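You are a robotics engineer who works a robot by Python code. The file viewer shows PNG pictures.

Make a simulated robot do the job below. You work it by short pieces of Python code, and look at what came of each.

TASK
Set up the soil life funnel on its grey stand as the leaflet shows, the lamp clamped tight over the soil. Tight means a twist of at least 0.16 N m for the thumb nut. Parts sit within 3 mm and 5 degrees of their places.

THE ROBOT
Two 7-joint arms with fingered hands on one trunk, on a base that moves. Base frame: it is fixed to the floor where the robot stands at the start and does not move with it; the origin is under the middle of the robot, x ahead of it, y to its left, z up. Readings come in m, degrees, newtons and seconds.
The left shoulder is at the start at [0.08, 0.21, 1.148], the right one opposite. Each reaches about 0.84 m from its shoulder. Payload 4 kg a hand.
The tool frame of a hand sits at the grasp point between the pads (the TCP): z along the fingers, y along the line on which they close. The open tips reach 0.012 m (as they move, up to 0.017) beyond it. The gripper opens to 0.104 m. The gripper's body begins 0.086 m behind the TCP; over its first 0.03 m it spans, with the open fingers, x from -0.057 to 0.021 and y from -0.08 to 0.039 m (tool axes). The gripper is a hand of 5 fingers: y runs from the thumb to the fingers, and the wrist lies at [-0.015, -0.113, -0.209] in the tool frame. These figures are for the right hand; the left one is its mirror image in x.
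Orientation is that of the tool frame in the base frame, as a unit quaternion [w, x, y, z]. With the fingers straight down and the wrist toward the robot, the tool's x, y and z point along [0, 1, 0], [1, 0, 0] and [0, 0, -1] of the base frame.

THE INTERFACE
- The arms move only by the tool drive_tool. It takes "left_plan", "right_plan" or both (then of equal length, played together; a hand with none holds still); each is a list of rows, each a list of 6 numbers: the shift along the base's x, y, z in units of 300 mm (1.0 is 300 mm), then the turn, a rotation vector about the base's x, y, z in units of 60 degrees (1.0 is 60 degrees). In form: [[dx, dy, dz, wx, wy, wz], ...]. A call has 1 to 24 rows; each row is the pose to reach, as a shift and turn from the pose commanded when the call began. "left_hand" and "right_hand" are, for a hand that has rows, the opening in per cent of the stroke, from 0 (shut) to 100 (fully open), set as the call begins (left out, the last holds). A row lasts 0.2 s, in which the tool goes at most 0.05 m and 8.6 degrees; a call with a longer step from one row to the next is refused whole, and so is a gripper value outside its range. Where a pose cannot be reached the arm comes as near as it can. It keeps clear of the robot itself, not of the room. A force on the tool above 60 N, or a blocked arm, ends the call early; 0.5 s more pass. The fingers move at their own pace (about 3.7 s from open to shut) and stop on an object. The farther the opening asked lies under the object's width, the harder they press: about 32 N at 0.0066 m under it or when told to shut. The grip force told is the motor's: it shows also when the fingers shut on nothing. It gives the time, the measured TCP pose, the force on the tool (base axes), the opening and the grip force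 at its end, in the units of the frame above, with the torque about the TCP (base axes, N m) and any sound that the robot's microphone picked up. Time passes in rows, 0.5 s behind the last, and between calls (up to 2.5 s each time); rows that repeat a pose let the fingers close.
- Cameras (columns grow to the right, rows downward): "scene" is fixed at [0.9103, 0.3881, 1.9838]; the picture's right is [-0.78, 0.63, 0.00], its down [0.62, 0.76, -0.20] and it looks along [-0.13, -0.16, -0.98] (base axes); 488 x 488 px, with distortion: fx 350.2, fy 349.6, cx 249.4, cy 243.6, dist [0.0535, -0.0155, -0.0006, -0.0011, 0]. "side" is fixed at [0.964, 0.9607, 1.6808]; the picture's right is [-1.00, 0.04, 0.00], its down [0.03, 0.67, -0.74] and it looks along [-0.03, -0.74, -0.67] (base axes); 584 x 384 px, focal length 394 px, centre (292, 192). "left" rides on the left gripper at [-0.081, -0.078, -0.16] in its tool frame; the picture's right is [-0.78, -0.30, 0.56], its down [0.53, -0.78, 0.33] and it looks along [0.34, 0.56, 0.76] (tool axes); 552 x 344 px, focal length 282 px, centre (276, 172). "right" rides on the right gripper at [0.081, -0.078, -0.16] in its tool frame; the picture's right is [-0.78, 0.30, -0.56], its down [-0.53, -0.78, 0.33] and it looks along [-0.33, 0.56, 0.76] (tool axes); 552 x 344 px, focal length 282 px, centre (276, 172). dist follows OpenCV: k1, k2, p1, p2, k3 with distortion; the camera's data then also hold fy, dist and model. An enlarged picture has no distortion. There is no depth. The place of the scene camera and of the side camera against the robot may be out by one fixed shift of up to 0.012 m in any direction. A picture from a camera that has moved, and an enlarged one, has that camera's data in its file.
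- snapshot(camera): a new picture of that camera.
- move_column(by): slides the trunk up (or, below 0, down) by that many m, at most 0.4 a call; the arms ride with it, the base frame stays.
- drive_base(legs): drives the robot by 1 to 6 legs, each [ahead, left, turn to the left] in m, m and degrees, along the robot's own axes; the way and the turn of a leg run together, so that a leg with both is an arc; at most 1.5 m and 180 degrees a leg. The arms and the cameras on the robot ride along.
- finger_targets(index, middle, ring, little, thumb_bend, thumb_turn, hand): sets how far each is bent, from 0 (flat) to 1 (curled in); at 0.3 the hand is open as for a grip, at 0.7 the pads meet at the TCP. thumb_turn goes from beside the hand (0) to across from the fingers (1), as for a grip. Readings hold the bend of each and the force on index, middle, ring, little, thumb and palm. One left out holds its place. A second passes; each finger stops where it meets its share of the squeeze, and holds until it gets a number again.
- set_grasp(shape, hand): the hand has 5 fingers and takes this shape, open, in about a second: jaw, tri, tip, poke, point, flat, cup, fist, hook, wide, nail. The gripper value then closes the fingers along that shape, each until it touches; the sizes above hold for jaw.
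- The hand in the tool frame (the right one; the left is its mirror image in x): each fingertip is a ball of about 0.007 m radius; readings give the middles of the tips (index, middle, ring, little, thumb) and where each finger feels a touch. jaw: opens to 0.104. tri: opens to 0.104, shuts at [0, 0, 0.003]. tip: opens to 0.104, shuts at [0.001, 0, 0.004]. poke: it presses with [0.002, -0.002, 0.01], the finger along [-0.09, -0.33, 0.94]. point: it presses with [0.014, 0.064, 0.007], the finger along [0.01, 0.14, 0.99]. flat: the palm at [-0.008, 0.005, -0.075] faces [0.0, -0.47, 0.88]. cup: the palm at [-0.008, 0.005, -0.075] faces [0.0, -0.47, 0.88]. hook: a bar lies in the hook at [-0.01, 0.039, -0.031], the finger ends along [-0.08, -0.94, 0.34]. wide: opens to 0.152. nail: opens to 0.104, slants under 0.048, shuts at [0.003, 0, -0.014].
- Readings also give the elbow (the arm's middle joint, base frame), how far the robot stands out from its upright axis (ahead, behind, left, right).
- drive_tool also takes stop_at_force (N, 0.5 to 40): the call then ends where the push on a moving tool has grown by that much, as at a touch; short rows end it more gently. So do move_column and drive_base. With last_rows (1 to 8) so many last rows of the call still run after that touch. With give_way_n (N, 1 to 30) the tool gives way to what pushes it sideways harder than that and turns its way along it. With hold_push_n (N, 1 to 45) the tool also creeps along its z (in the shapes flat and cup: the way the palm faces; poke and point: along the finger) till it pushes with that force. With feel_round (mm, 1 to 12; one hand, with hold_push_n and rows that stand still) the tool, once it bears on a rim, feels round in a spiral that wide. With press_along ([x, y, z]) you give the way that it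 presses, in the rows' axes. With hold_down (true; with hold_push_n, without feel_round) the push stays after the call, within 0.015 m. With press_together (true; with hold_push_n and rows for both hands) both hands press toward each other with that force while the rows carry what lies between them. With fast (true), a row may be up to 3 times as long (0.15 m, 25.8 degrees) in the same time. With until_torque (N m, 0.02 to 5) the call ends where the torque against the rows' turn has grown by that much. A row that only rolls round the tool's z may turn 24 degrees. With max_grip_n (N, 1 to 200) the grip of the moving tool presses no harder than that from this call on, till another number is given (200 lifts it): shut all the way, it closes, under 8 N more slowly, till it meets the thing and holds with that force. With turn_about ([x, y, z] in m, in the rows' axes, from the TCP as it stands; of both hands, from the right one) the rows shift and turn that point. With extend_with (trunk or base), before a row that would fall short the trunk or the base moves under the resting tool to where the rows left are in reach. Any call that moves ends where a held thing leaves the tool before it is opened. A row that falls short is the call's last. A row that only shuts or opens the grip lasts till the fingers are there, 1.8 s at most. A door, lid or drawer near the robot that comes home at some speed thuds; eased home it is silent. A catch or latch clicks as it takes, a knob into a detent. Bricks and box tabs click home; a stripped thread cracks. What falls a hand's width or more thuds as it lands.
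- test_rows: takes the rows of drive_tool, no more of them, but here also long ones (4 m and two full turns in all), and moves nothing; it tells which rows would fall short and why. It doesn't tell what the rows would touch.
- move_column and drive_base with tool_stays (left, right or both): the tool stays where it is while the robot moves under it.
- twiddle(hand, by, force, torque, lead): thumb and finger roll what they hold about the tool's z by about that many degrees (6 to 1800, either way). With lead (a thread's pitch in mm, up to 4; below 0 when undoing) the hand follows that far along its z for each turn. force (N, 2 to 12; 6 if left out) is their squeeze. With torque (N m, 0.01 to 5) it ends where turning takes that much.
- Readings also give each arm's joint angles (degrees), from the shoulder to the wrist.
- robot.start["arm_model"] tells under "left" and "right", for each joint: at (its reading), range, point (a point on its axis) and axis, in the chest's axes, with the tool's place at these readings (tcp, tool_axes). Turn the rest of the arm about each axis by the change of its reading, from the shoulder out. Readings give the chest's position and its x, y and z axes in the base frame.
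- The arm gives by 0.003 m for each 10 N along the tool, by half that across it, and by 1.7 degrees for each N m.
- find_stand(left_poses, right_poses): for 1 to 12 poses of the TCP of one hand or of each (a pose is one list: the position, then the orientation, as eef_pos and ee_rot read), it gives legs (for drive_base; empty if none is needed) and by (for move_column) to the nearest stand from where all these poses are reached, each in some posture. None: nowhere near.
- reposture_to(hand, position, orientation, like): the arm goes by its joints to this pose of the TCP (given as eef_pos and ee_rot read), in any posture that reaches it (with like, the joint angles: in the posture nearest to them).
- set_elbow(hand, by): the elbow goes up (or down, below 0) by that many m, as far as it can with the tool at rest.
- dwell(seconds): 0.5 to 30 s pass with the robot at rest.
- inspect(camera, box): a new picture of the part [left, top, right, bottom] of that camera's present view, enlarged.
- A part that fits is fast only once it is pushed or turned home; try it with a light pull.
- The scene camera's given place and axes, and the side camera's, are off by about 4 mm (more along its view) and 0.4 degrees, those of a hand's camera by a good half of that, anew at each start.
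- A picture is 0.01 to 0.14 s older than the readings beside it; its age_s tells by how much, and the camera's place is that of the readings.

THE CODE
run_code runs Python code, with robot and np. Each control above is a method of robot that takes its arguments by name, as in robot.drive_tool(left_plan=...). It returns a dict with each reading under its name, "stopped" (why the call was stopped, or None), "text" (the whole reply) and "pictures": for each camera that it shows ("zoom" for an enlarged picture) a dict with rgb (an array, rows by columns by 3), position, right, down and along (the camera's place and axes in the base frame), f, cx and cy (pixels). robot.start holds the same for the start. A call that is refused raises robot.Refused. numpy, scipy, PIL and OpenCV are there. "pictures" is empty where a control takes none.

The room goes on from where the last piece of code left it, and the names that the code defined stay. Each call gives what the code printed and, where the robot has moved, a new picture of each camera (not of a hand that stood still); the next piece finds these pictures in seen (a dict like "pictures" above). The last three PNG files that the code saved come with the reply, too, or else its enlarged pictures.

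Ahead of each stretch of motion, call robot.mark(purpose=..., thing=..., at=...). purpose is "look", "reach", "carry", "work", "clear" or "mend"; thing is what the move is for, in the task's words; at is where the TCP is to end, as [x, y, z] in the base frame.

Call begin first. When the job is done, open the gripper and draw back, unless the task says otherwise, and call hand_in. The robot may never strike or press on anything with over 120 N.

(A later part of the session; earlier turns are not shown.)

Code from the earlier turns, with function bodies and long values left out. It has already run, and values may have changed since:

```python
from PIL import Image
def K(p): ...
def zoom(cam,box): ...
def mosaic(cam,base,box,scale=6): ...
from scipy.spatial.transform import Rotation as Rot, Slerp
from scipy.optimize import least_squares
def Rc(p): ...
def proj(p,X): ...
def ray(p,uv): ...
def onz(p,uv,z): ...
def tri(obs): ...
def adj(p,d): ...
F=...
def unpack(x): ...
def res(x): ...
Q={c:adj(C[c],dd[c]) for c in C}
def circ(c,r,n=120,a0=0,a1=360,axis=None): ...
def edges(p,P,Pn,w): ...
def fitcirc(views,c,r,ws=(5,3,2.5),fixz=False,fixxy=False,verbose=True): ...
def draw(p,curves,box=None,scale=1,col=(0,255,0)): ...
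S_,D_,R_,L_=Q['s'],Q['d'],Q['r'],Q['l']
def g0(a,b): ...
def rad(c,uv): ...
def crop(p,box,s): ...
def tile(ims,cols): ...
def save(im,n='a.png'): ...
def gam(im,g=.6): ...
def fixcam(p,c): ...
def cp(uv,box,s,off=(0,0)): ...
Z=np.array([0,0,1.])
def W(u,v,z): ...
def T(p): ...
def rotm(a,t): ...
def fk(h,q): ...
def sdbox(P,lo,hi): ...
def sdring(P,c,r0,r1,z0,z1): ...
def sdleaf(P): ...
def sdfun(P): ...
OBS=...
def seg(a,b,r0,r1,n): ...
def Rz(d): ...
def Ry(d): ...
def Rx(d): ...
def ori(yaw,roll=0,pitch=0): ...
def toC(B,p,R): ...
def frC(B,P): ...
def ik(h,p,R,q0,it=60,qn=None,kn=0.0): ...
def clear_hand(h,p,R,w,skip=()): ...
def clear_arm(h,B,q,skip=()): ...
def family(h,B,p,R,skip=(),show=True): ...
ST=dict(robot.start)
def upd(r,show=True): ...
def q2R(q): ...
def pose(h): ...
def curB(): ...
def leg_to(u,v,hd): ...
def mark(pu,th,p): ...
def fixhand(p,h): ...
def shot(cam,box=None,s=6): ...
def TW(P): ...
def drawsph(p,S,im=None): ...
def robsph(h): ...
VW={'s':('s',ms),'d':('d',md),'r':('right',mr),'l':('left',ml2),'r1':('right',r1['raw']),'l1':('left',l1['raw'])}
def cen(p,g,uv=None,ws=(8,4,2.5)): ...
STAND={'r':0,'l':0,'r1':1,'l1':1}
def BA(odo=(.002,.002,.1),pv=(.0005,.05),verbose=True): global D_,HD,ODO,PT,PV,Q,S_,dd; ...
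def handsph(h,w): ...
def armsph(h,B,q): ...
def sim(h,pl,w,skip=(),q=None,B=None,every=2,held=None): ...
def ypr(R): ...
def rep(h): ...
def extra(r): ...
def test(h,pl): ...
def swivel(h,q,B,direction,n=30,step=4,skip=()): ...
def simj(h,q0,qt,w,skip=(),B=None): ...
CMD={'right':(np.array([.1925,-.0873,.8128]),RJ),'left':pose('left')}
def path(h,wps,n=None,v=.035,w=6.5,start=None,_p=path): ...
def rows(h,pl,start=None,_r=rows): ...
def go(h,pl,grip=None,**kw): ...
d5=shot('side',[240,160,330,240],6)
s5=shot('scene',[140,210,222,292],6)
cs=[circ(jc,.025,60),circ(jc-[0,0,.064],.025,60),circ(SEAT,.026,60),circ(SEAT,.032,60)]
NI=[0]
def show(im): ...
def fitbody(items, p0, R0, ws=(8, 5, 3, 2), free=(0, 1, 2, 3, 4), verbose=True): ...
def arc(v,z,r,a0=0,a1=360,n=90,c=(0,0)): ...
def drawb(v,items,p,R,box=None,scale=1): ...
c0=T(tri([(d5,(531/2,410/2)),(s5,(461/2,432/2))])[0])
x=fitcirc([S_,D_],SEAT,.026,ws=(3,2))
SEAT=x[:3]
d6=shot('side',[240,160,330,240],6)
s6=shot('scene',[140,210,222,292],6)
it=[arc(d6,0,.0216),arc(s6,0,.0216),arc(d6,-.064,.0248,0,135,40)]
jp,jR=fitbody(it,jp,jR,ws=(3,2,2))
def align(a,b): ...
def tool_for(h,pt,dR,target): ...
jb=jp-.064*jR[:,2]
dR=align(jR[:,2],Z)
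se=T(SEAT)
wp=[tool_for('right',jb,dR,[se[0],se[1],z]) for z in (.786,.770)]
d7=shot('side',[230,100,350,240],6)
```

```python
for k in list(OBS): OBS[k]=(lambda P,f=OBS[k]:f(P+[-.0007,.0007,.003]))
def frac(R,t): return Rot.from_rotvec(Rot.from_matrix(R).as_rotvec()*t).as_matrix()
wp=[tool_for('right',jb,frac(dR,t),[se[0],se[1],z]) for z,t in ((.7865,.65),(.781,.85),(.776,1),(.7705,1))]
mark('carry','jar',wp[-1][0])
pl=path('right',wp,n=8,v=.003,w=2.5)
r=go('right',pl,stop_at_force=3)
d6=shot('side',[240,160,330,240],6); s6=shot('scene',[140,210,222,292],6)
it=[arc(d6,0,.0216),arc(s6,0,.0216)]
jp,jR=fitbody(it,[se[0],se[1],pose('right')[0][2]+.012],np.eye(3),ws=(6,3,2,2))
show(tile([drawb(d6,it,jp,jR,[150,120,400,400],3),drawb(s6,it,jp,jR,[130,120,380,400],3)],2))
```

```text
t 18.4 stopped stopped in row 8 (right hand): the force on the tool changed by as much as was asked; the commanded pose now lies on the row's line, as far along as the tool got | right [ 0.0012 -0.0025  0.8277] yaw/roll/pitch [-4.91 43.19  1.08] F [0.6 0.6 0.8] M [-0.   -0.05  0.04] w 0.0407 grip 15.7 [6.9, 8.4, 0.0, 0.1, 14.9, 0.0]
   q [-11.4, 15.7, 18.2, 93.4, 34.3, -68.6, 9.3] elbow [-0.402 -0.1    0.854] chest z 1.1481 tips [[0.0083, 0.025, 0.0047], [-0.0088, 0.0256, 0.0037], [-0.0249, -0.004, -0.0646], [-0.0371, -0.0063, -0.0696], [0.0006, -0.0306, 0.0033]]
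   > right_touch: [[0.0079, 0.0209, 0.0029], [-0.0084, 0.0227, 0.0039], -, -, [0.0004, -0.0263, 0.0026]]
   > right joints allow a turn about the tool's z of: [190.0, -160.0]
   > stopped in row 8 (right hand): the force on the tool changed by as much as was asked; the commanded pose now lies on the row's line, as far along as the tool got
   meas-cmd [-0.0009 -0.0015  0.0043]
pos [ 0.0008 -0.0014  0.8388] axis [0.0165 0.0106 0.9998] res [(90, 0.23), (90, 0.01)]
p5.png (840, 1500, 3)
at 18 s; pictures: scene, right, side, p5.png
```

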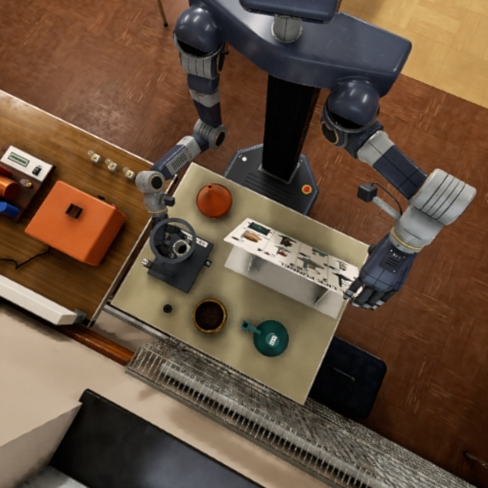

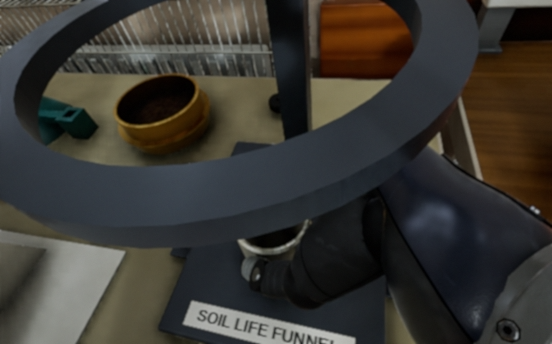

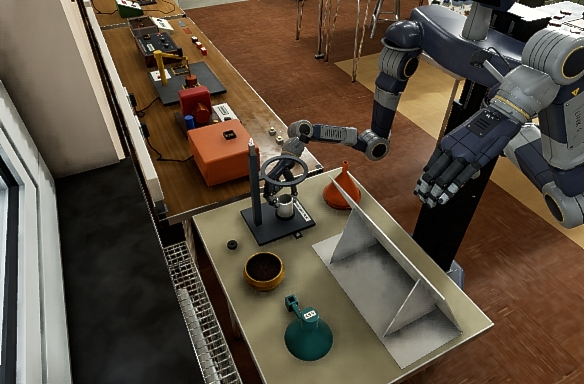

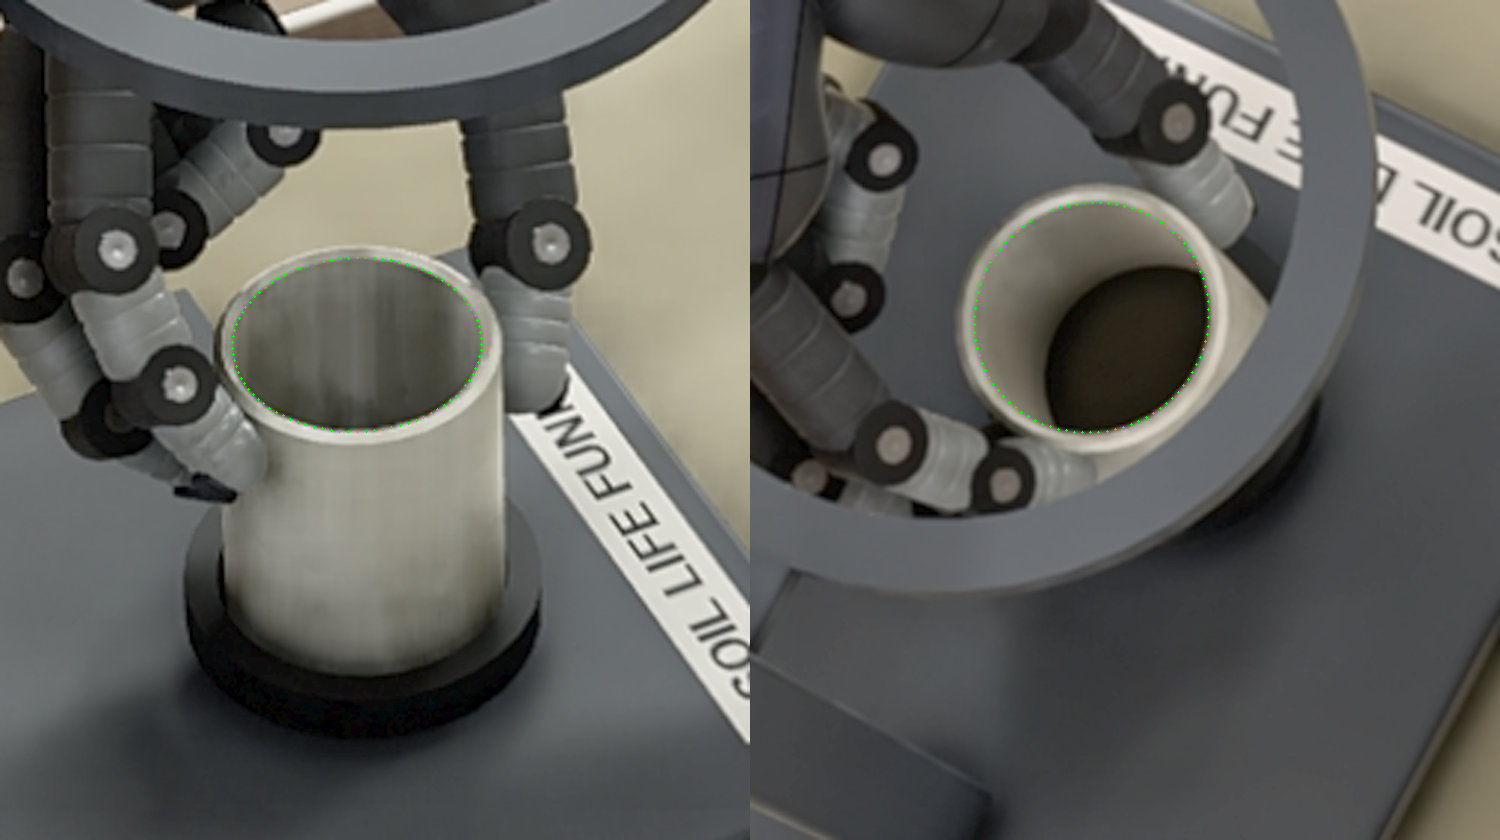

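```python
OBS['jar']=lambda P:sdring(P,se[:2],0,.025,.773,.838)
p,R=CMD['right']; SP=T(PT['spout']); print(SP)
out=(np.array([-.06,-.125,.855]),ori(5,25))
pl1=path('right',[(p+[-.004,-.045,.012],R),out],v=.03)
q=sim('right',pl1,.07,('jar',),every=1)
B2=curB()[:3]+(1.30,)
for yaw in (60,80):
    print('yaw',yaw)
    RS_=ori(yaw); ps=np.r_[SP[:2],.895]
    pl2=path('right',[(ps+[.01,-.01,.075],RS_),(ps+[0,0,.04],RS_),(ps,RS_)],start=(out[0]+[0,0,.152],out[1]))
    q2=sim('right',pl2,.05,('funnel',),q=q,B=B2,every=5)
    HR=(np.array([-.17,.02,1.16]),ori(85,0,115))
    pl3=path('right',[(ps+[0,0,.06],RS_),((-.2,-.04,1.06),ori(80,0,35)),HR],start=(ps,RS_))
    held=np.vstack([np.c_[circ([0,0,.125],.056,16),np.full(16,.012)]])
    q3=sim('right',pl3,.02,('funnel',),q=q2,B=B2,every=3,held=held)
HL=(HR[0]+HR[1][:,2]*.13,ori(-95,0,65))
pl4=path('left',[(HL[0]-HL[1][:,2]*.07,HL[1]),HL],start=(CMD['left'][0]+[0,0,.152],CMD['left'][1]))
print('left');ql=sim('left',pl4,.15,('funnel',),B=B2,every=3)
pl5=path('left',[((0,0,1.17),ori(-75)),((0,0,.975),ori(-75))],start=HL)
ql=sim('left',pl5,.14,('funnel',),q=ql,B=B2,every=3)
```

```text
[-0.2087  0.0085  0.9168]
0 [ 0.001 -0.012  0.831] [-10.  17.  19.  92.  35. -70.   8.] err 0.000 hand 0.020 ring arm 0.082 table [-0.4  -0.1   0.86] 
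1 [-0.001 -0.032  0.836] [ -7.  18.  20.  93.  36. -73.   6.] err 0.000 hand 0.027 ring arm 0.079 table [-0.4  -0.1   0.86] 
2 [-0.006 -0.058  0.842] [ -4.  20.  21.  93.  36. -79.   2.] err 0.000 hand 0.038 ring arm 0.075 table [-0.39 -0.1   0.86] 
3 [-0.019 -0.083  0.847] [ -1.  21.  20.  95.  33. -85.  -3.] err 0.000 hand 0.046 ring arm 0.072 table [-0.38 -0.11  0.86] 
4 [-0.037 -0.104  0.852] [  2.  22.  20.  98.  31. -91.  -7.] err 0.000 hand 0.051 psu arm 0.071 table [-0.37 -0.11  0.86] 
5 [-0.052 -0.118  0.854] [  4.  21.  20. 101.  30. -95. -10.] err 0.000 hand 0.047 psu arm 0.071 table [-0.38 -0.12  0.86] 
6 [-0.06  -0.125  0.855] [  4.  21.  20. 102.  30. -97. -12.] err 0.000 hand 0.044 psu arm 0.071 table [-0.38 -0.12  0.86] 
yaw 60
0 [-0.067 -0.119  1.007] [  4.  20.  19. 104.  30. -97. -13.] err 0.000 hand 0.059 ring arm 0.213 table [-0.38 -0.12  1.01] 
5 [-0.149 -0.047  0.997] [  -2.    8.   12.  118.   34. -100.  -28.] err 0.000 hand 0.054 ring arm 0.225 table [-0.45 -0.11  1.  ] 
10 [-0.203  0.003  0.962] [ -9.  -1.   4. 122.  30. -97. -46.] err 0.000 hand 0.072 ring arm 0.247 ring [-0.49 -0.12  1.  ] 
13 [-0.209  0.008  0.895] [-10.  -9.   3. 114.  30. -83. -53.] err 0.000 hand 0.067 ring arm 0.207 ring [-0.54 -0.12  1.01] 
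0 [-0.209  0.008  0.907] [-10.  -8.   3. 116.  30. -85. -51.] err 0.000 hand 0.070 ring arm 0.214 ring [-0.53 -0.12  1.01] held 0.009 table
3 [-0.208  0.004  0.98 ] [ -6.  -2.   8. 123.  41. -99. -52.] err 0.000 hand 0.092 ring arm 0.256 table [-0.5  -0.11  1.  ] held 0.063 leaf
6 [-0.204 -0.027  1.031] [   4.    5.   18.  118.   66. -112.  -62.] err 0.000 hand 0.125 ring arm 0.230 table [-0.46 -0.11  1.  ] held 0.064 ring
9 [-0.199 -0.04   1.068] [  27.    9.    2.  108.   87. -114.  -66.] err 0.000 hand 0.152 ring arm 0.221 table [-0.44 -0.13  1.  ] held 0.055 ring
12 [-0.193 -0.037  1.098] [  27.    8.    4.  100.  103. -111.  -68.] err 0.000 hand 0.172 ring arm 0.224 table [-0.45 -0.12  1.  ] held 0.078 ring
15 [-0.187 -0.027  1.124] [  24.    5.    3.   92.  117. -105.  -73.] err 0.000 hand 0.184 ring arm 0.177 bulbs [-0.46 -0.12  1.  ] held 0.082 leaf
18 [-0.179 -0.009  1.145] [ 18.   3.  -1.  85. 133. -99. -83.] err 0.000 hand 0.147 bulbs arm 0.133 bulbs [-0.47 -0.11  1.  ] held 0.100 leaf
21 [-0.171  0.016  1.159] [  9.   4.  -8.  77. 150. -97. -96.] err 0.000 hand 0.108 ring arm 0.099 ring [-0.47 -0.12  1.  ] held 0.138 leaf
22 [-0.17  0.02  1.16] [  8.   4.  -9.  76. 152. -97. -98.] err 0.000 hand 0.100 ring arm 0.092 ring [-0.47 -0.12  1.  ] held 0.143 leaf
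yaw 80
0 [-0.065 -0.12   1.007] [  4.  21.  19. 103.  31. -97. -13.] err 0.000 hand 0.060 ring arm 0.213 table [-0.38 -0.12  1.01] 
5 [-0.129 -0.065  1.002] [   2.   14.   15.  111.   38. -104.  -32.] err 0.000 hand 0.050 ring arm 0.215 table [-0.41 -0.11  1.  ] 
10 [-0.179 -0.021  0.985] [  -2.   10.    8.  114.   40. -109.  -51.] err 0.000 hand 0.062 ring arm 0.223 table [-0.44 -0.11  1.  ] 
15 [-0.209  0.008  0.907] [ -6.  -0.   3. 109.  36. -98. -69.] err 0.000 hand 0.081 ring arm 0.188 ring [-0.49 -0.12  1.  ] 
16 [-0.209  0.008  0.895] [ -6.  -1.   3. 108.  36. -96. -71.] err 0.000 hand 0.080 ring arm 0.181 ring [-0.5  -0.12  1.  ] 
0 [-0.209  0.008  0.907] [ -6.  -0.   3. 109.  36. -98. -69.] err 0.000 hand 0.080 ring arm 0.189 ring [-0.49 -0.12  1.  ] held 0.009 table
3 [-0.208  0.002  0.983] [  -2.    5.    7.  116.   48. -110.  -64.] err 0.000 hand 0.097 ring arm 0.233 table [-0.46 -0.11  1.  ] held 0.063 leaf
6 [-0.203 -0.033  1.041] [  25.    9.   -2.  113.   74. -115.  -65.] err 0.000 hand 0.132 ring arm 0.222 table [-0.44 -0.13  1.  ] held 0.061 ring
9 [-0.197 -0.04   1.078] [  30.    9.   -0.  105.   92. -113.  -66.] err 0.000 hand 0.160 ring arm 0.222 table [-0.44 -0.13  1.  ] held 0.059 ring
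12 [-0.191 -0.035  1.109] [  29.    7.    1.   98.  108. -109.  -69.] err 0.000 hand 0.177 ring arm 0.214 bulbs [-0.45 -0.12  1.  ] held 0.083 leaf
15 [-0.184 -0.024  1.134] [  25.    5.   -1.   90.  123. -103.  -75.] err 0.000 hand 0.183 bulbs arm 0.165 bulbs [-0.47 -0.12  1.  ] held 0.086 leaf
18 [-0.176 -0.002  1.153] [ 18.   3.  -6.  83. 139. -98. -87.] err 0.000 hand 0.138 bulbs arm 0.128 bulbs [-0.47 -0.12  1.  ] held 0.115 leaf
21 [-0.17  0.02  1.16] [ 11.   4. -12.  76. 153. -96. -98.] err 0.000 hand 0.100 ring arm 0.092 ring [-0.47 -0.12  1.  ] held 0.143 leaf
left
0 [-0.088  0.466  1.387] [  63.   99.  -30.   80.   78. -114.   13.] err 0.000 hand 0.354 leaf arm 0.334 leaf [-0.33  0.57  1.33] 
3 [-0.103  0.431  1.366] [  64.   88.  -22.   90.   86. -110.   10.] err 0.000 hand 0.334 leaf arm 0.291 leaf [-0.33  0.57  1.27] 
6 [-0.117  0.388  1.341] [  62.   74.  -17.   98.   94. -105.    4.] err 0.000 hand 0.298 leaf arm 0.246 leaf [-0.33  0.55  1.2 ] 
9 [-0.13   0.341  1.316] [  58.   59.  -14.  103.  102. -101.   -6.] err 0.000 hand 0.259 leaf arm 0.212 leaf [-0.33  0.51  1.13] 
12 [-0.14  0.29  1.29] [ 51.  46. -13. 104. 109. -97. -20.] err 0.000 hand 0.220 leaf arm 0.193 leaf [-0.33  0.46  1.08] 
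15 [-0.149  0.237  1.263] [ 42.  36. -14. 101. 116. -96. -37.] err 0.000 hand 0.181 leaf arm 0.189 leaf [-0.34  0.41  1.05] 
18 [-0.157  0.17   1.23 ] [ 32.  28. -18.  98. 118. -94. -53.] err 0.000 hand 0.147 leaf arm 0.140 leaf [-0.35  0.37  1.03] 
20 [-0.16   0.137  1.215] [ 29.  25. -20. 100. 115. -91. -56.] err 0.000 hand 0.137 leaf arm 0.126 leaf [-0.37  0.36  1.02] 
0 [-0.151  0.13   1.215] [ 28.  27. -21.  99. 113. -89. -55.] err 0.000 hand 0.136 leaf arm 0.133 leaf [-0.36  0.36  1.02] 
3 [-0.089  0.077  1.211] [ 21.  43. -27.  92.  98. -81. -46.] err 0.000 hand 0.121 leaf arm 0.149 leaf [-0.28  0.38  1.07] 
6 [-0.035  0.03   1.199] [ 13.  59. -35.  81.  84. -79. -35.] err 0.000 hand 0.134 leaf arm 0.132 leaf [-0.22  0.37  1.13] 
9 [-0.004  0.003  1.181] [  5.  73. -43.  68.  74. -83. -26.] err 0.000 hand 0.116 stud arm 0.145 leaf [-0.18  0.33  1.2 ] 
12 [0.    0.    1.116] [  2.  70. -49.  65.  68. -81. -24.] err 0.000 hand 0.064 stud arm 0.140 leaf [-0.18  0.32  1.19] 
15 [0.    0.    1.011] [  3.  59. -53.  63.  64. -71. -31.] err 0.000 hand 0.024 stud arm 0.123 leaf [-0.21  0.33  1.14] 
17 [0.    0.    0.975] [  3.  56. -54.  61.  63. -67. -34.] err 0.000 hand 0.009 ring arm 0.100 leaf [-0.22  0.33  1.12]
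at 18 s; pictures: none, as the robot has not moved
```

```python
mark('clear','jar',out[0])
r=go('right',[CMD['right']]*2+pl1,grip=66)
def column(by,**kw):
    z0=ST['chest position'][2]; r=upd(robot.move_column(by=by,**kw),False); extra(r); dz=ST['chest position'][2]-z0
    for h in CMD:
        if kw.get('tool_stays') not in (h,'both'): CMD[h]=(CMD[h][0]+[0,0,dz],CMD[h][1])
        print(h,'meas-cmd',pose(h)[0]-CMD[h][0])
    return r
RS_=ori(70); ps=np.r_[SP[:2],.893]
if r['stopped'] is None:
    mark('reach','funnel',ps)
    column(.15)
    pl2=path('right',[(ps+[.025,-.022,.085],ori(62,3)),(ps+[0,0,.05],RS_)])
    r=go('right',pl2,grip=42)
    r8=shot('right',[130,100,380,344],4)
    fb=W(*SP)-[0,0,.138]
    show(gam(draw(r8,[circ(W(*SP),.009,30),circ(fb,.0656,90)])))
```

```text
t 21.7 stopped None | right [-0.0599 -0.1243  0.8547] yaw/roll/pitch [ 4.93 24.98  0.33] F [0.3 0.1 0.1] M [-0.02  0.01  0.01] w 0.0695 grip 0.0 [0.1, 0.1, 0.1, 0.0, 0.0, 0.0]
   q [4.3, 19.9, 19.5, 103.8, 30.5, -96.6, -11.2] elbow [-0.378 -0.122  0.859] chest z 1.1481 tips [[0.0092, 0.0413, 0.005], [-0.009, 0.0415, 0.0034], [-0.025, -0.0072, -0.0564], [-0.0369, -0.008, -0.0616], [0.0001, -0.0427, 0.0028]]
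   > right joints allow a turn about the tool's z of: [70.0, -170.0]
   meas-cmd [ 0.0001  0.0007 -0.0003]
right meas-cmd [-0.0003  0.0022 -0.0007]
left meas-cmd [-0.0009 -0.      0.0003]
t 27.2 stopped None | right [-0.2085  0.0109  0.9404] yaw/roll/pitch [70.16 -0.12  0.22] F [-0.5  0.8  0.4] M [ 0.04 -0.04 -0.01] w 0.0409 grip 0.1 [0.1, 0.0, 0.0, 0.0, 0.0, 0.1]
   q [-7.6, -1.9, 2.6, 118.2, 34.2, -97.8, -56.2] elbow [-0.494 -0.125  0.998] chest z 1.2984 tips [[0.0097, 0.029, 0.0042], [-0.009, 0.0293, 0.0041], [-0.0243, -0.007, -0.0548], [-0.0369, -0.008, -0.0616], [-0.0002, -0.0295, 0.0027]]
   > right joints allow a turn about the tool's z of: [110.0, -30.0]
   meas-cmd [ 0.0002  0.0025 -0.0026]
p6.png (976, 1000, 3)
at 27 s; pictures: scene, right, left, side, p6.png
```

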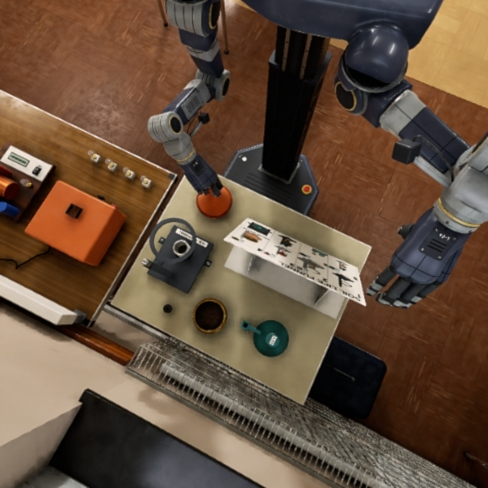

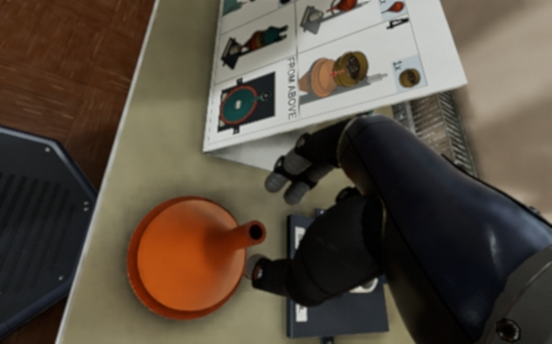

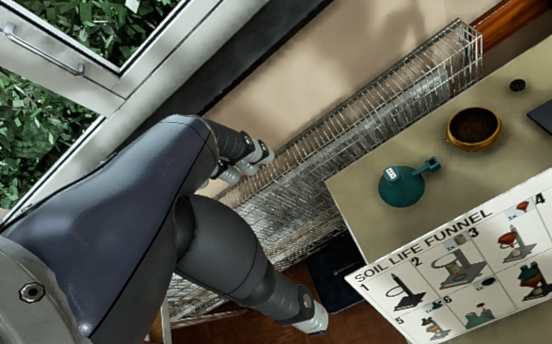

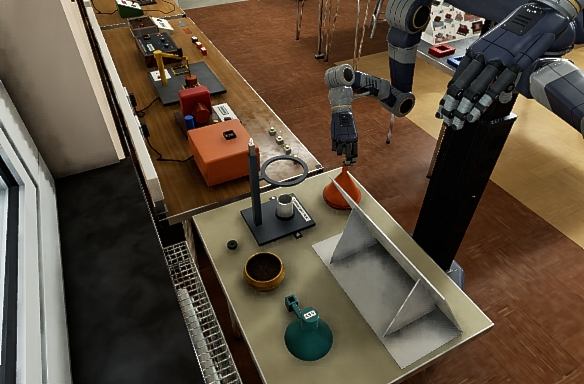

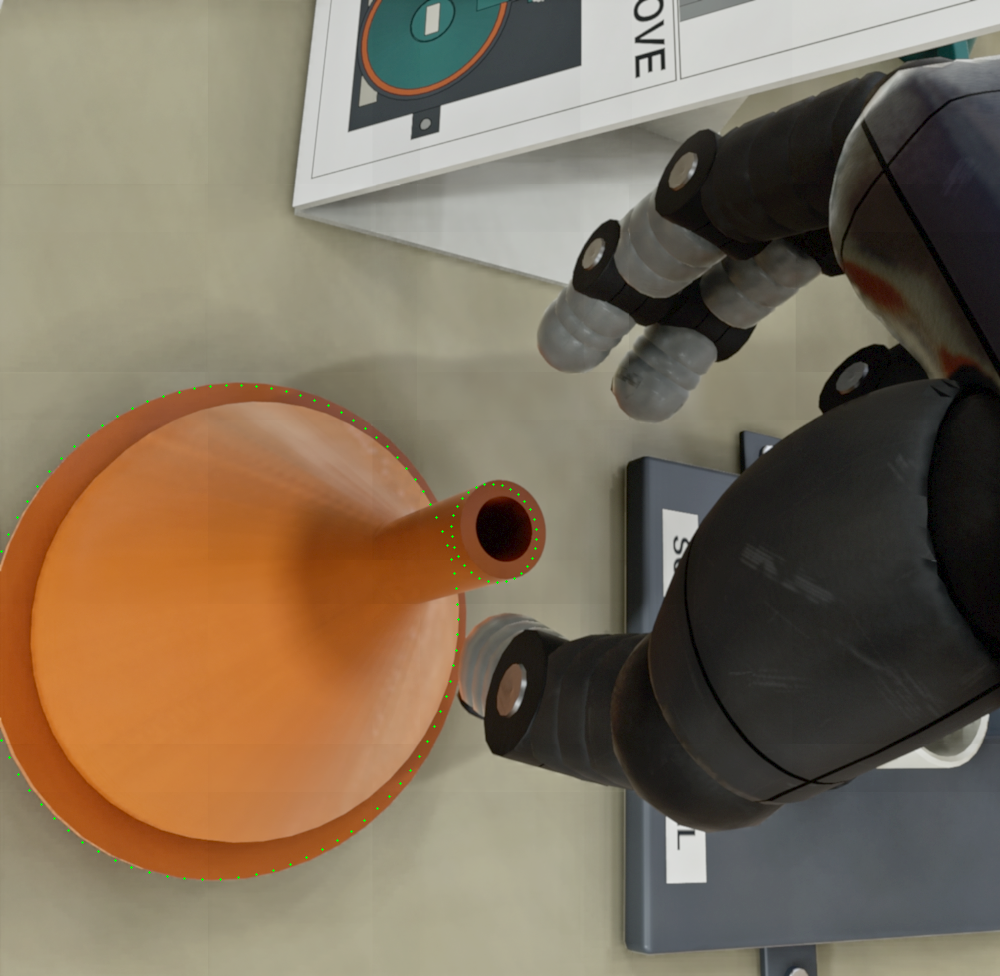

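```python
VW['r8']=('right',r8['raw']); STAND['r8']=1
for n,uv in dict(spout=(504,530),lfBR=(294,208),lBL=(662,509),lBR=(667,883),lTR=(706,883)).items(): F[n]['r8']=uv
BA(pv=(.0007,.06))
SP=T(PT['spout']); RING=T(PT['ring']); 
prof=[(0,.009),(.04,.009),(.13,.0555),(.136,.0555),(.136,.0655),(.14,.0655),(.156,.0555)]
cs=[circ(PT['spout']-[0,0,z],r,60) for z,r in prof]
show(gam(draw(D_,cs,[830,190,1110,530],3))); show(gam(draw(Q['l'],cs,[1000,0,1512,480],2)))
```

```text
cost 39.1229572761884 odo [[-0.0006  0.0009  0.0602]]
s [-0.0055  0.0005 -0.0081] [-0.1751 -0.1367 -0.309 ]
d [-0.0032  0.0014  0.0031] [-0.072   0.0981 -0.061 ]
right [0.0013 0.0015 0.0021] [0.3313 0.0108 0.1082]
left [-0.0007 -0.0015  0.0002] [-0.2226  0.016  -0.0167]
r [-0.0001 -0.0002 -0.0004] [-0.0603  0.0272  0.0211]
l [ 0.0002  0.0001 -0.0001] [ 0.0164 -0.02   -0.0181]
r1 [0.0001 0.0001 0.0008] [-0.0009  0.0212 -0.07  ]
l1 [-0.0003 -0.0003  0.0001] [-0.0138 -0.0058  0.0196]
r2 [0.0001 0.0003 0.0002] [ 0.0183 -0.0047 -0.0016]
r8 [ 0.      0.     -0.0006] [0.0106 0.0362 0.0369]
spout [-0.2092  0.0095  0.9182] 0.9
stud [ 0.0947 -0.0002  1.0953] 0.7
nut [0.1965 0.0438 0.778 ] 0.6
lamp [0.13   0.3984 0.8673] 0.7
ring [-0.0004  0.0001  0.9593] 0.3
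jar [ 0.1928 -0.0847  0.826 ] 0.5
sv [0.1539 0.1833 0.8065] 0.6
p7.png (1020, 840, 3)
p8.png (960, 1024, 3)
at 27 s; pictures: p7.png, p8.png
```

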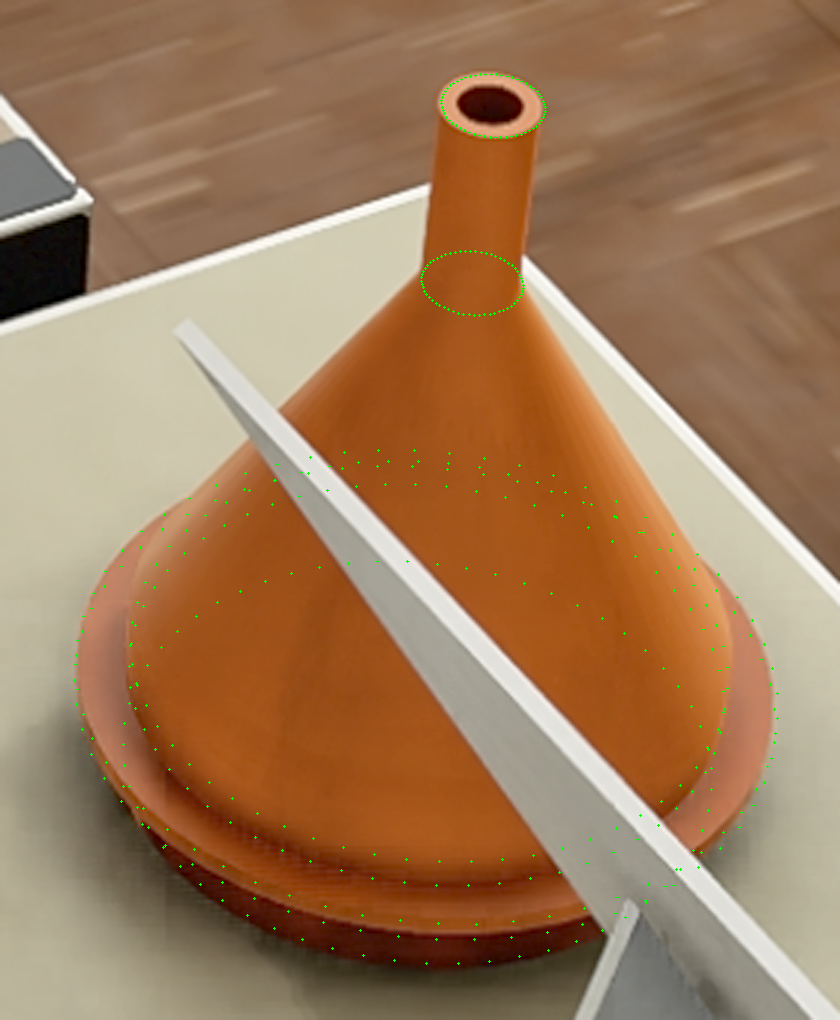

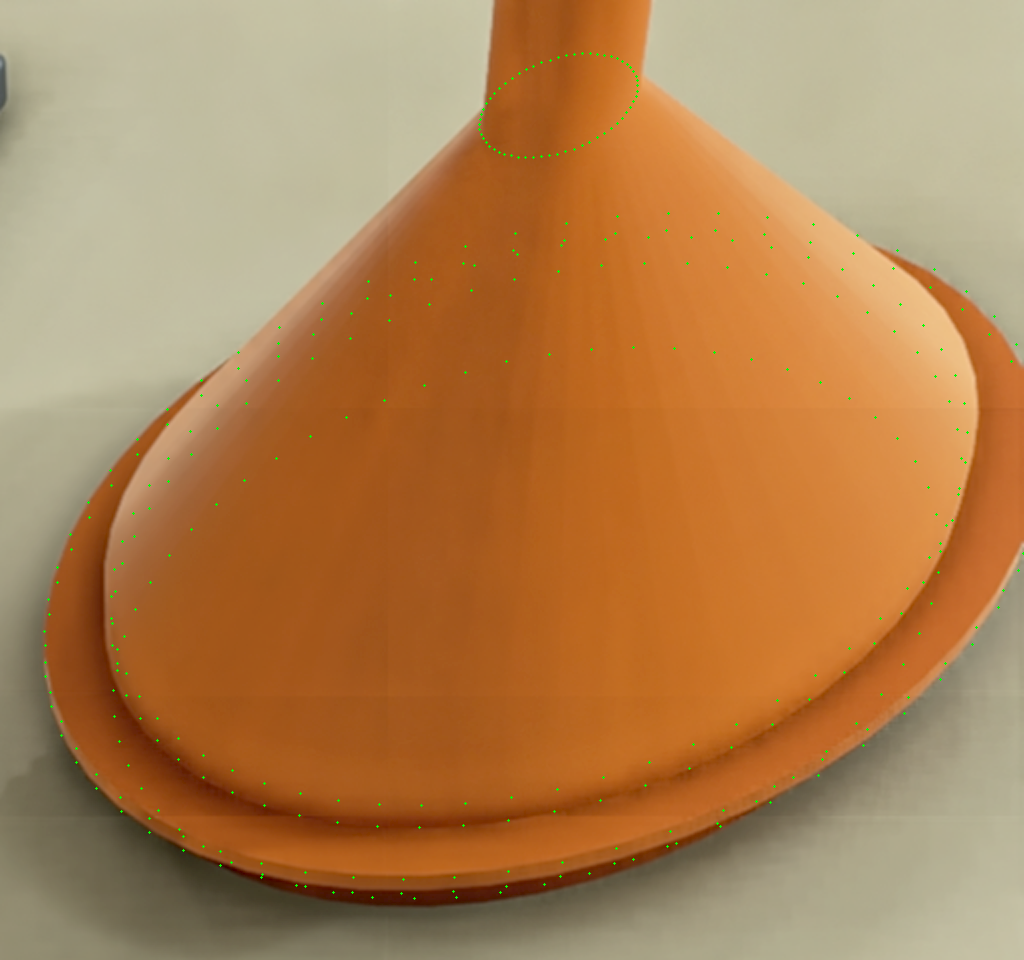

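```python
def resync(h,t=1.):
    p,R=pose(h); CMD[h]=(CMD[h][0]*(1-t)+p*t,CMD[h][1])
resync('right',.8)
ps=np.r_[SP[:2],.8945]
mark('reach','funnel',ps)
r=go('right',path('right',[(ps,RS_)],v=.02))
if np.linalg.norm(pose('right')[0]-ps)<.002:
    r=go('right',[CMD['right']],grip=0,max_grip_n=26)
```

```text
t 28.5 stopped None | right [-0.2096  0.0084  0.8971] yaw/roll/pitch [70.16  0.11  0.12] F [0.2 0.5 0. ] M [-0.05 -0.03  0.01] w 0.0409 grip 0.0 [0.1, 0.1, 0.1, 0.0, 0.0, 0.0]
   q [-7.4, -6.5, 2.8, 112.8, 34.1, -89.7, -61.8] elbow [-0.518 -0.125  1.001] chest z 1.2984 tips [[0.0097, 0.029, 0.0042], [-0.009, 0.0293, 0.0041], [-0.0243, -0.007, -0.0548], [-0.0369, -0.008, -0.0616], [-0.0002, -0.0295, 0.0027]]
   > right joints allow a turn about the tool's z of: [120.0, -40.0]
   meas-cmd [-0.0004 -0.0012  0.0026]
at 29 s; pictures: scene, right, side
```

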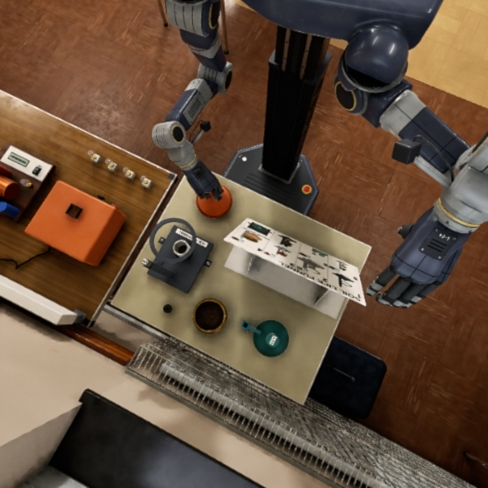

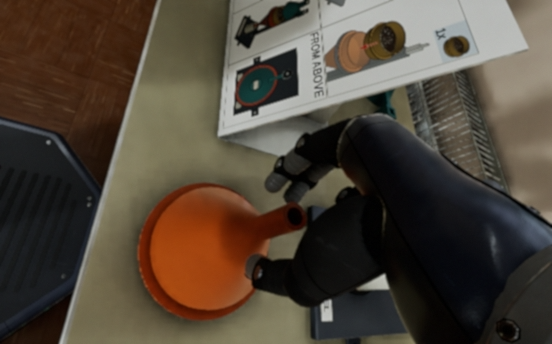

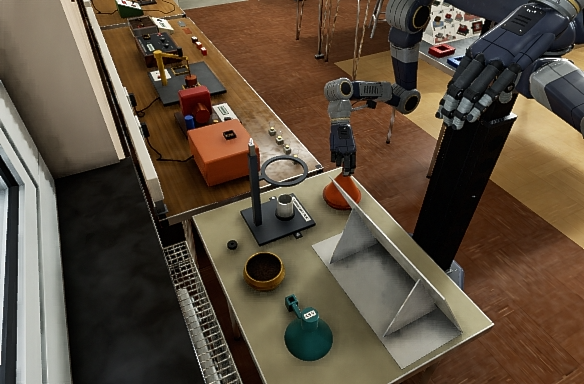

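```python
CMD['right']=(ps+[0,-.001,.002],RS_)
r=go('right',[(ps,RS_)]*5,grip=0,max_grip_n=26)
r9=shot('right',[220,130,350,300],5); show(gam(r9['rgb']))
```

```text
t 30.0 stopped None | right [-0.2108  0.0089  0.895 ] yaw/roll/pitch [70.16  0.11  0.12] F [ 1.4 -0.4  0.1] M [ 0.01 -0.01  0.  ] w 0.0077 grip 17.8 [1.8, 2.0, 0.0, 0.1, 3.1, 0.0]
   q [-7.6, -6.5, 2.5, 112.5, 34.0, -89.2, -61.7] elbow [-0.518 -0.125  1.001] chest z 1.2984 tips [[0.0097, 0.0085, 0.0041], [-0.0087, 0.0123, 0.0039], [-0.0243, -0.007, -0.0548], [-0.0369, -0.008, -0.0616], [0.0004, -0.0152, 0.0033]]
   > left_mean force: [-0.12, -0.03, 0.04]
   > right_mean force: [-0.22, -0.2, -0.07]
   > right_touch: [[0.0036, 0.0068, 0.0036], [-0.0051, 0.0076, 0.004], -, -, [-0.0011, -0.0096, 0.0038]]
   > right joints allow a turn about the tool's z of: [120.0, -40.0]
   meas-cmd [-0.0015 -0.0006  0.0005]
p9.png (850, 650, 3)
at 30 s; pictures: scene, right, side, p9.png
```

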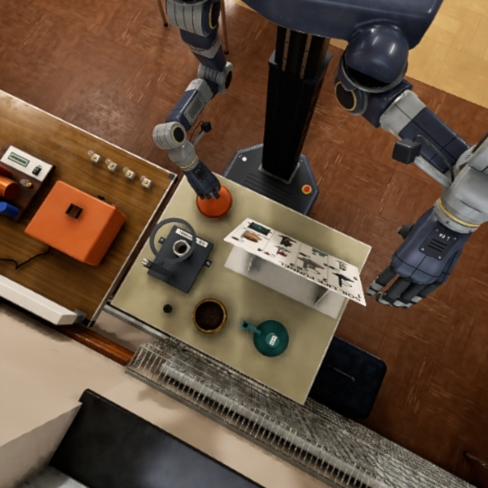

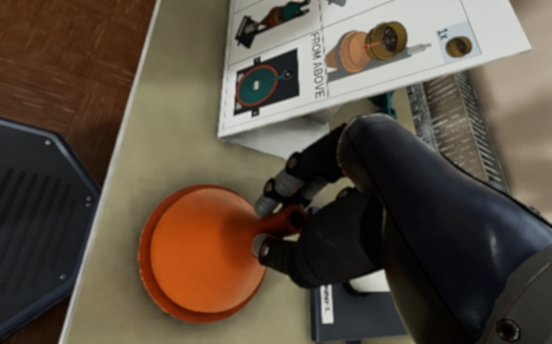

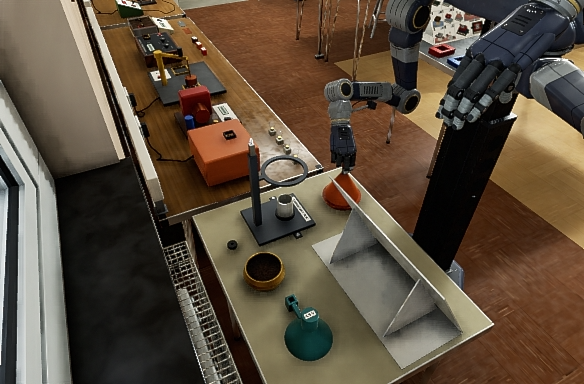

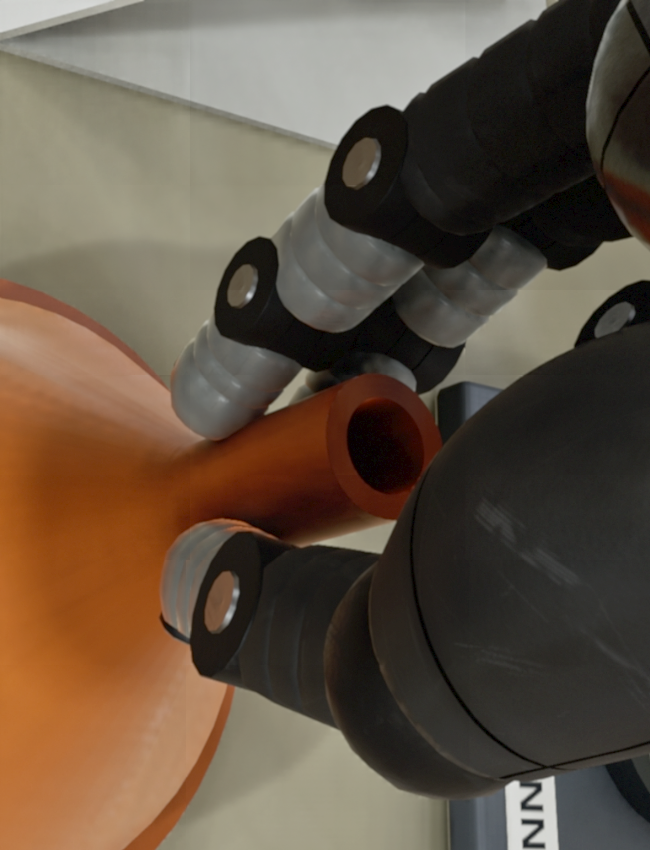

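```python
HR=(np.array([-.17,.02,1.14]),ori(85,0,100))
mark('carry','funnel',HR[0])
pl=[CMD['right']]+path('right',[(ps+[0,0,.04],RS_),((-.205,-.015,.975),ori(73,0,20))],v=.02,w=5)
r=go('right',pl+[pl[-1]]*2)
r10=shot('right',[100,130,350,344],4)
p,R=pose('right')
# funnel body frame: origin at spout tip, z toward the mouth
it=[arc(r10,0,.0058),arc(r10,.137,.0655,-100,110)]
fp,fR=fitbody(it,p+R@[-.001,-.001,-.023],R,ws=(30,15,6,3,2)); print('in tool',R.T@(fp-p),R.T@fR[:,2])
show(drawb(r10,it,fp,fR))
```

```text
t 32.8 stopped None | right [-0.2053 -0.015   0.9747] yaw/roll/pitch [73.14 -0.01 19.96] F [ 0.4 -0.1 -0.6] M [ 0.01  0.01 -0.03] w 0.0041 grip 25.6 [0.4, 21.5, 0.0, 0.0, 26.8, 0.1]
   q [3.2, -3.4, 13.3, 115.8, 60.2, -102.4, -71.1] elbow [-0.503 -0.113  1.   ] chest z 1.2984 tips [[0.0057, -0.0061, -0.0016], [-0.0088, 0.0159, 0.0048], [-0.0247, -0.004, -0.0663], [-0.0372, -0.0054, -0.0703], [-0.0011, -0.006, 0.0012]]
   > left_mean force: [0.09, 0.38, 0.35]
   > right_mean force: [0.0, 0.14, -0.95]
   > right_touch: [[0.0003, 0.0055, -0.0122], [-0.0074, 0.013, 0.0052], -, -, [-0.001, -0.0021, 0.0018]]
   > right joints allow a turn about the tool's z of: [130.0, -20.0]
   meas-cmd [-0.0003  0.     -0.0003]
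pos [-0.2068 -0.0257  1.0007] axis [ 0.0558  0.3053 -0.9506] res [(80, 0.64), (56, 0.69)]
in tool [-0.0017 -0.0012 -0.0281] [ 0.0353 -0.0347  0.9988]
p10.png (856, 1000, 3)
at 33 s; pictures: scene, right, side, p10.png
```

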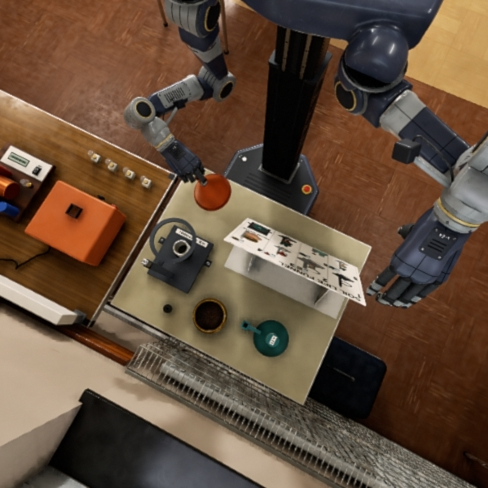

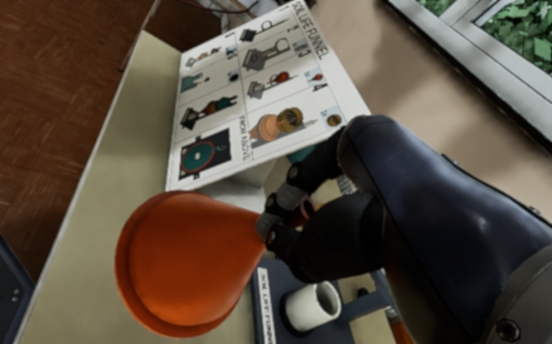

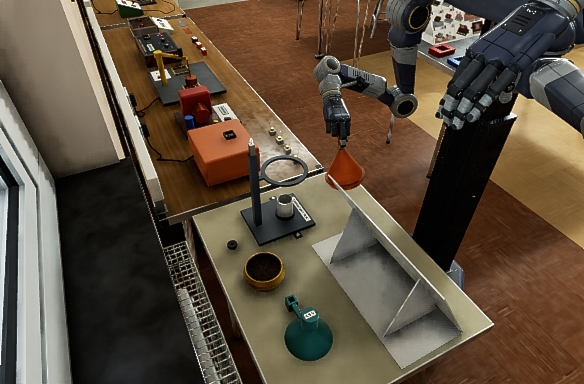

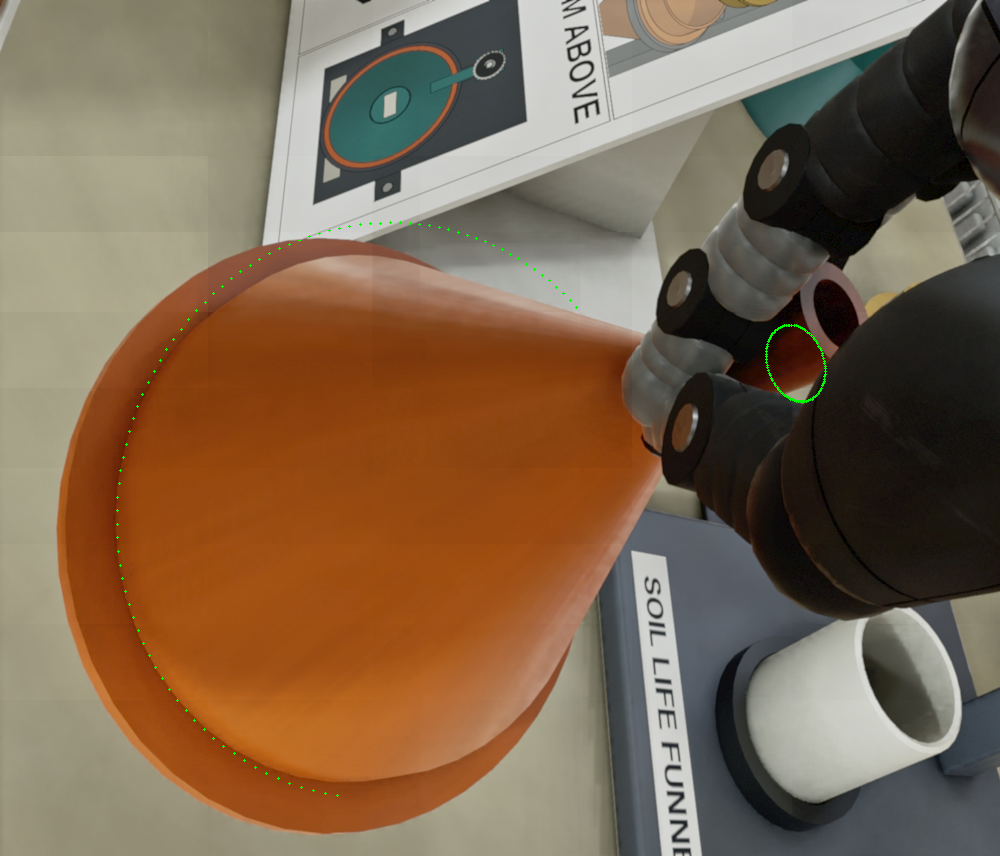

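```python
d10=shot('side',[295,95,392,200],6); s10=shot('scene',[160,140,242,222],6)
fp0=T(r10['position']+ray(r10,(836,315))*.185)
def coarse(pts,p0,R0):
    # pts: (view, z, r, [pixels]) -> pose by point-to-curve distance
    def pr(x): return p0+x[:3],R0@Rot.from_rotvec([x[3]*10,x[4]*10,0]).as_matrix()
    def f(x):
        p,R=pr(x); o=[]
        for v,z,r,px in pts:
            if r==0: o+=list(proj(v,TW(p+R[:,2]*z))-px[0]); continue
            c=proj(v,TW(circ([0,0,z],r,720)@R.T+p))
            for a in px:
                i=np.linalg.norm(c-a,axis=1).argmin(); t=c[(i+1)%720]-c[i-1]; t/=np.linalg.norm(t); o.append(t[0]*(a[1]-c[i,1])-t[1]*(a[0]-c[i,0]))
        return np.r_[o,x*20]
    s=least_squares(f,np.zeros(5),x_scale=.001,diff_step=None); print('coarse res',s.fun[:-5].round(1)); return pr(s.x)
fp,fR=coarse([(r10,0,0,[(837,316)]),(r10,.139,.0655,[(57,540),(320,238),(330,833),(150,770),(140,325),(520,750)])],fp0,R)
it=[arc(r10,0,.0058,0,180),arc(r10,.139,.0655,-100,80),arc(d10,.137,.0655),arc(s10,.137,.0655)]
print('in tool',R.T@(fp-p),R.T@fR[:,2],'world axis',fR[:,2])
show(tile([drawb(d10,it,fp,fR,scale=1.5),drawb(s10,it,fp,fR,scale=2)],2)); show(drawb(r10,it,fp,fR))
```

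```text
coarse res [-0.9  0.4 -0.7  0.5  5.7 -4.1  2.6 -1.5]
in tool [-0.005   0.0082 -0.0303] [ 0.1241 -0.1735  0.977 ] world axis [-0.0691  0.1991 -0.9775]
p11.png (984, 1968, 3)
p12.png (856, 1000, 3)
at 33 s; pictures: p11.png, p12.png
```

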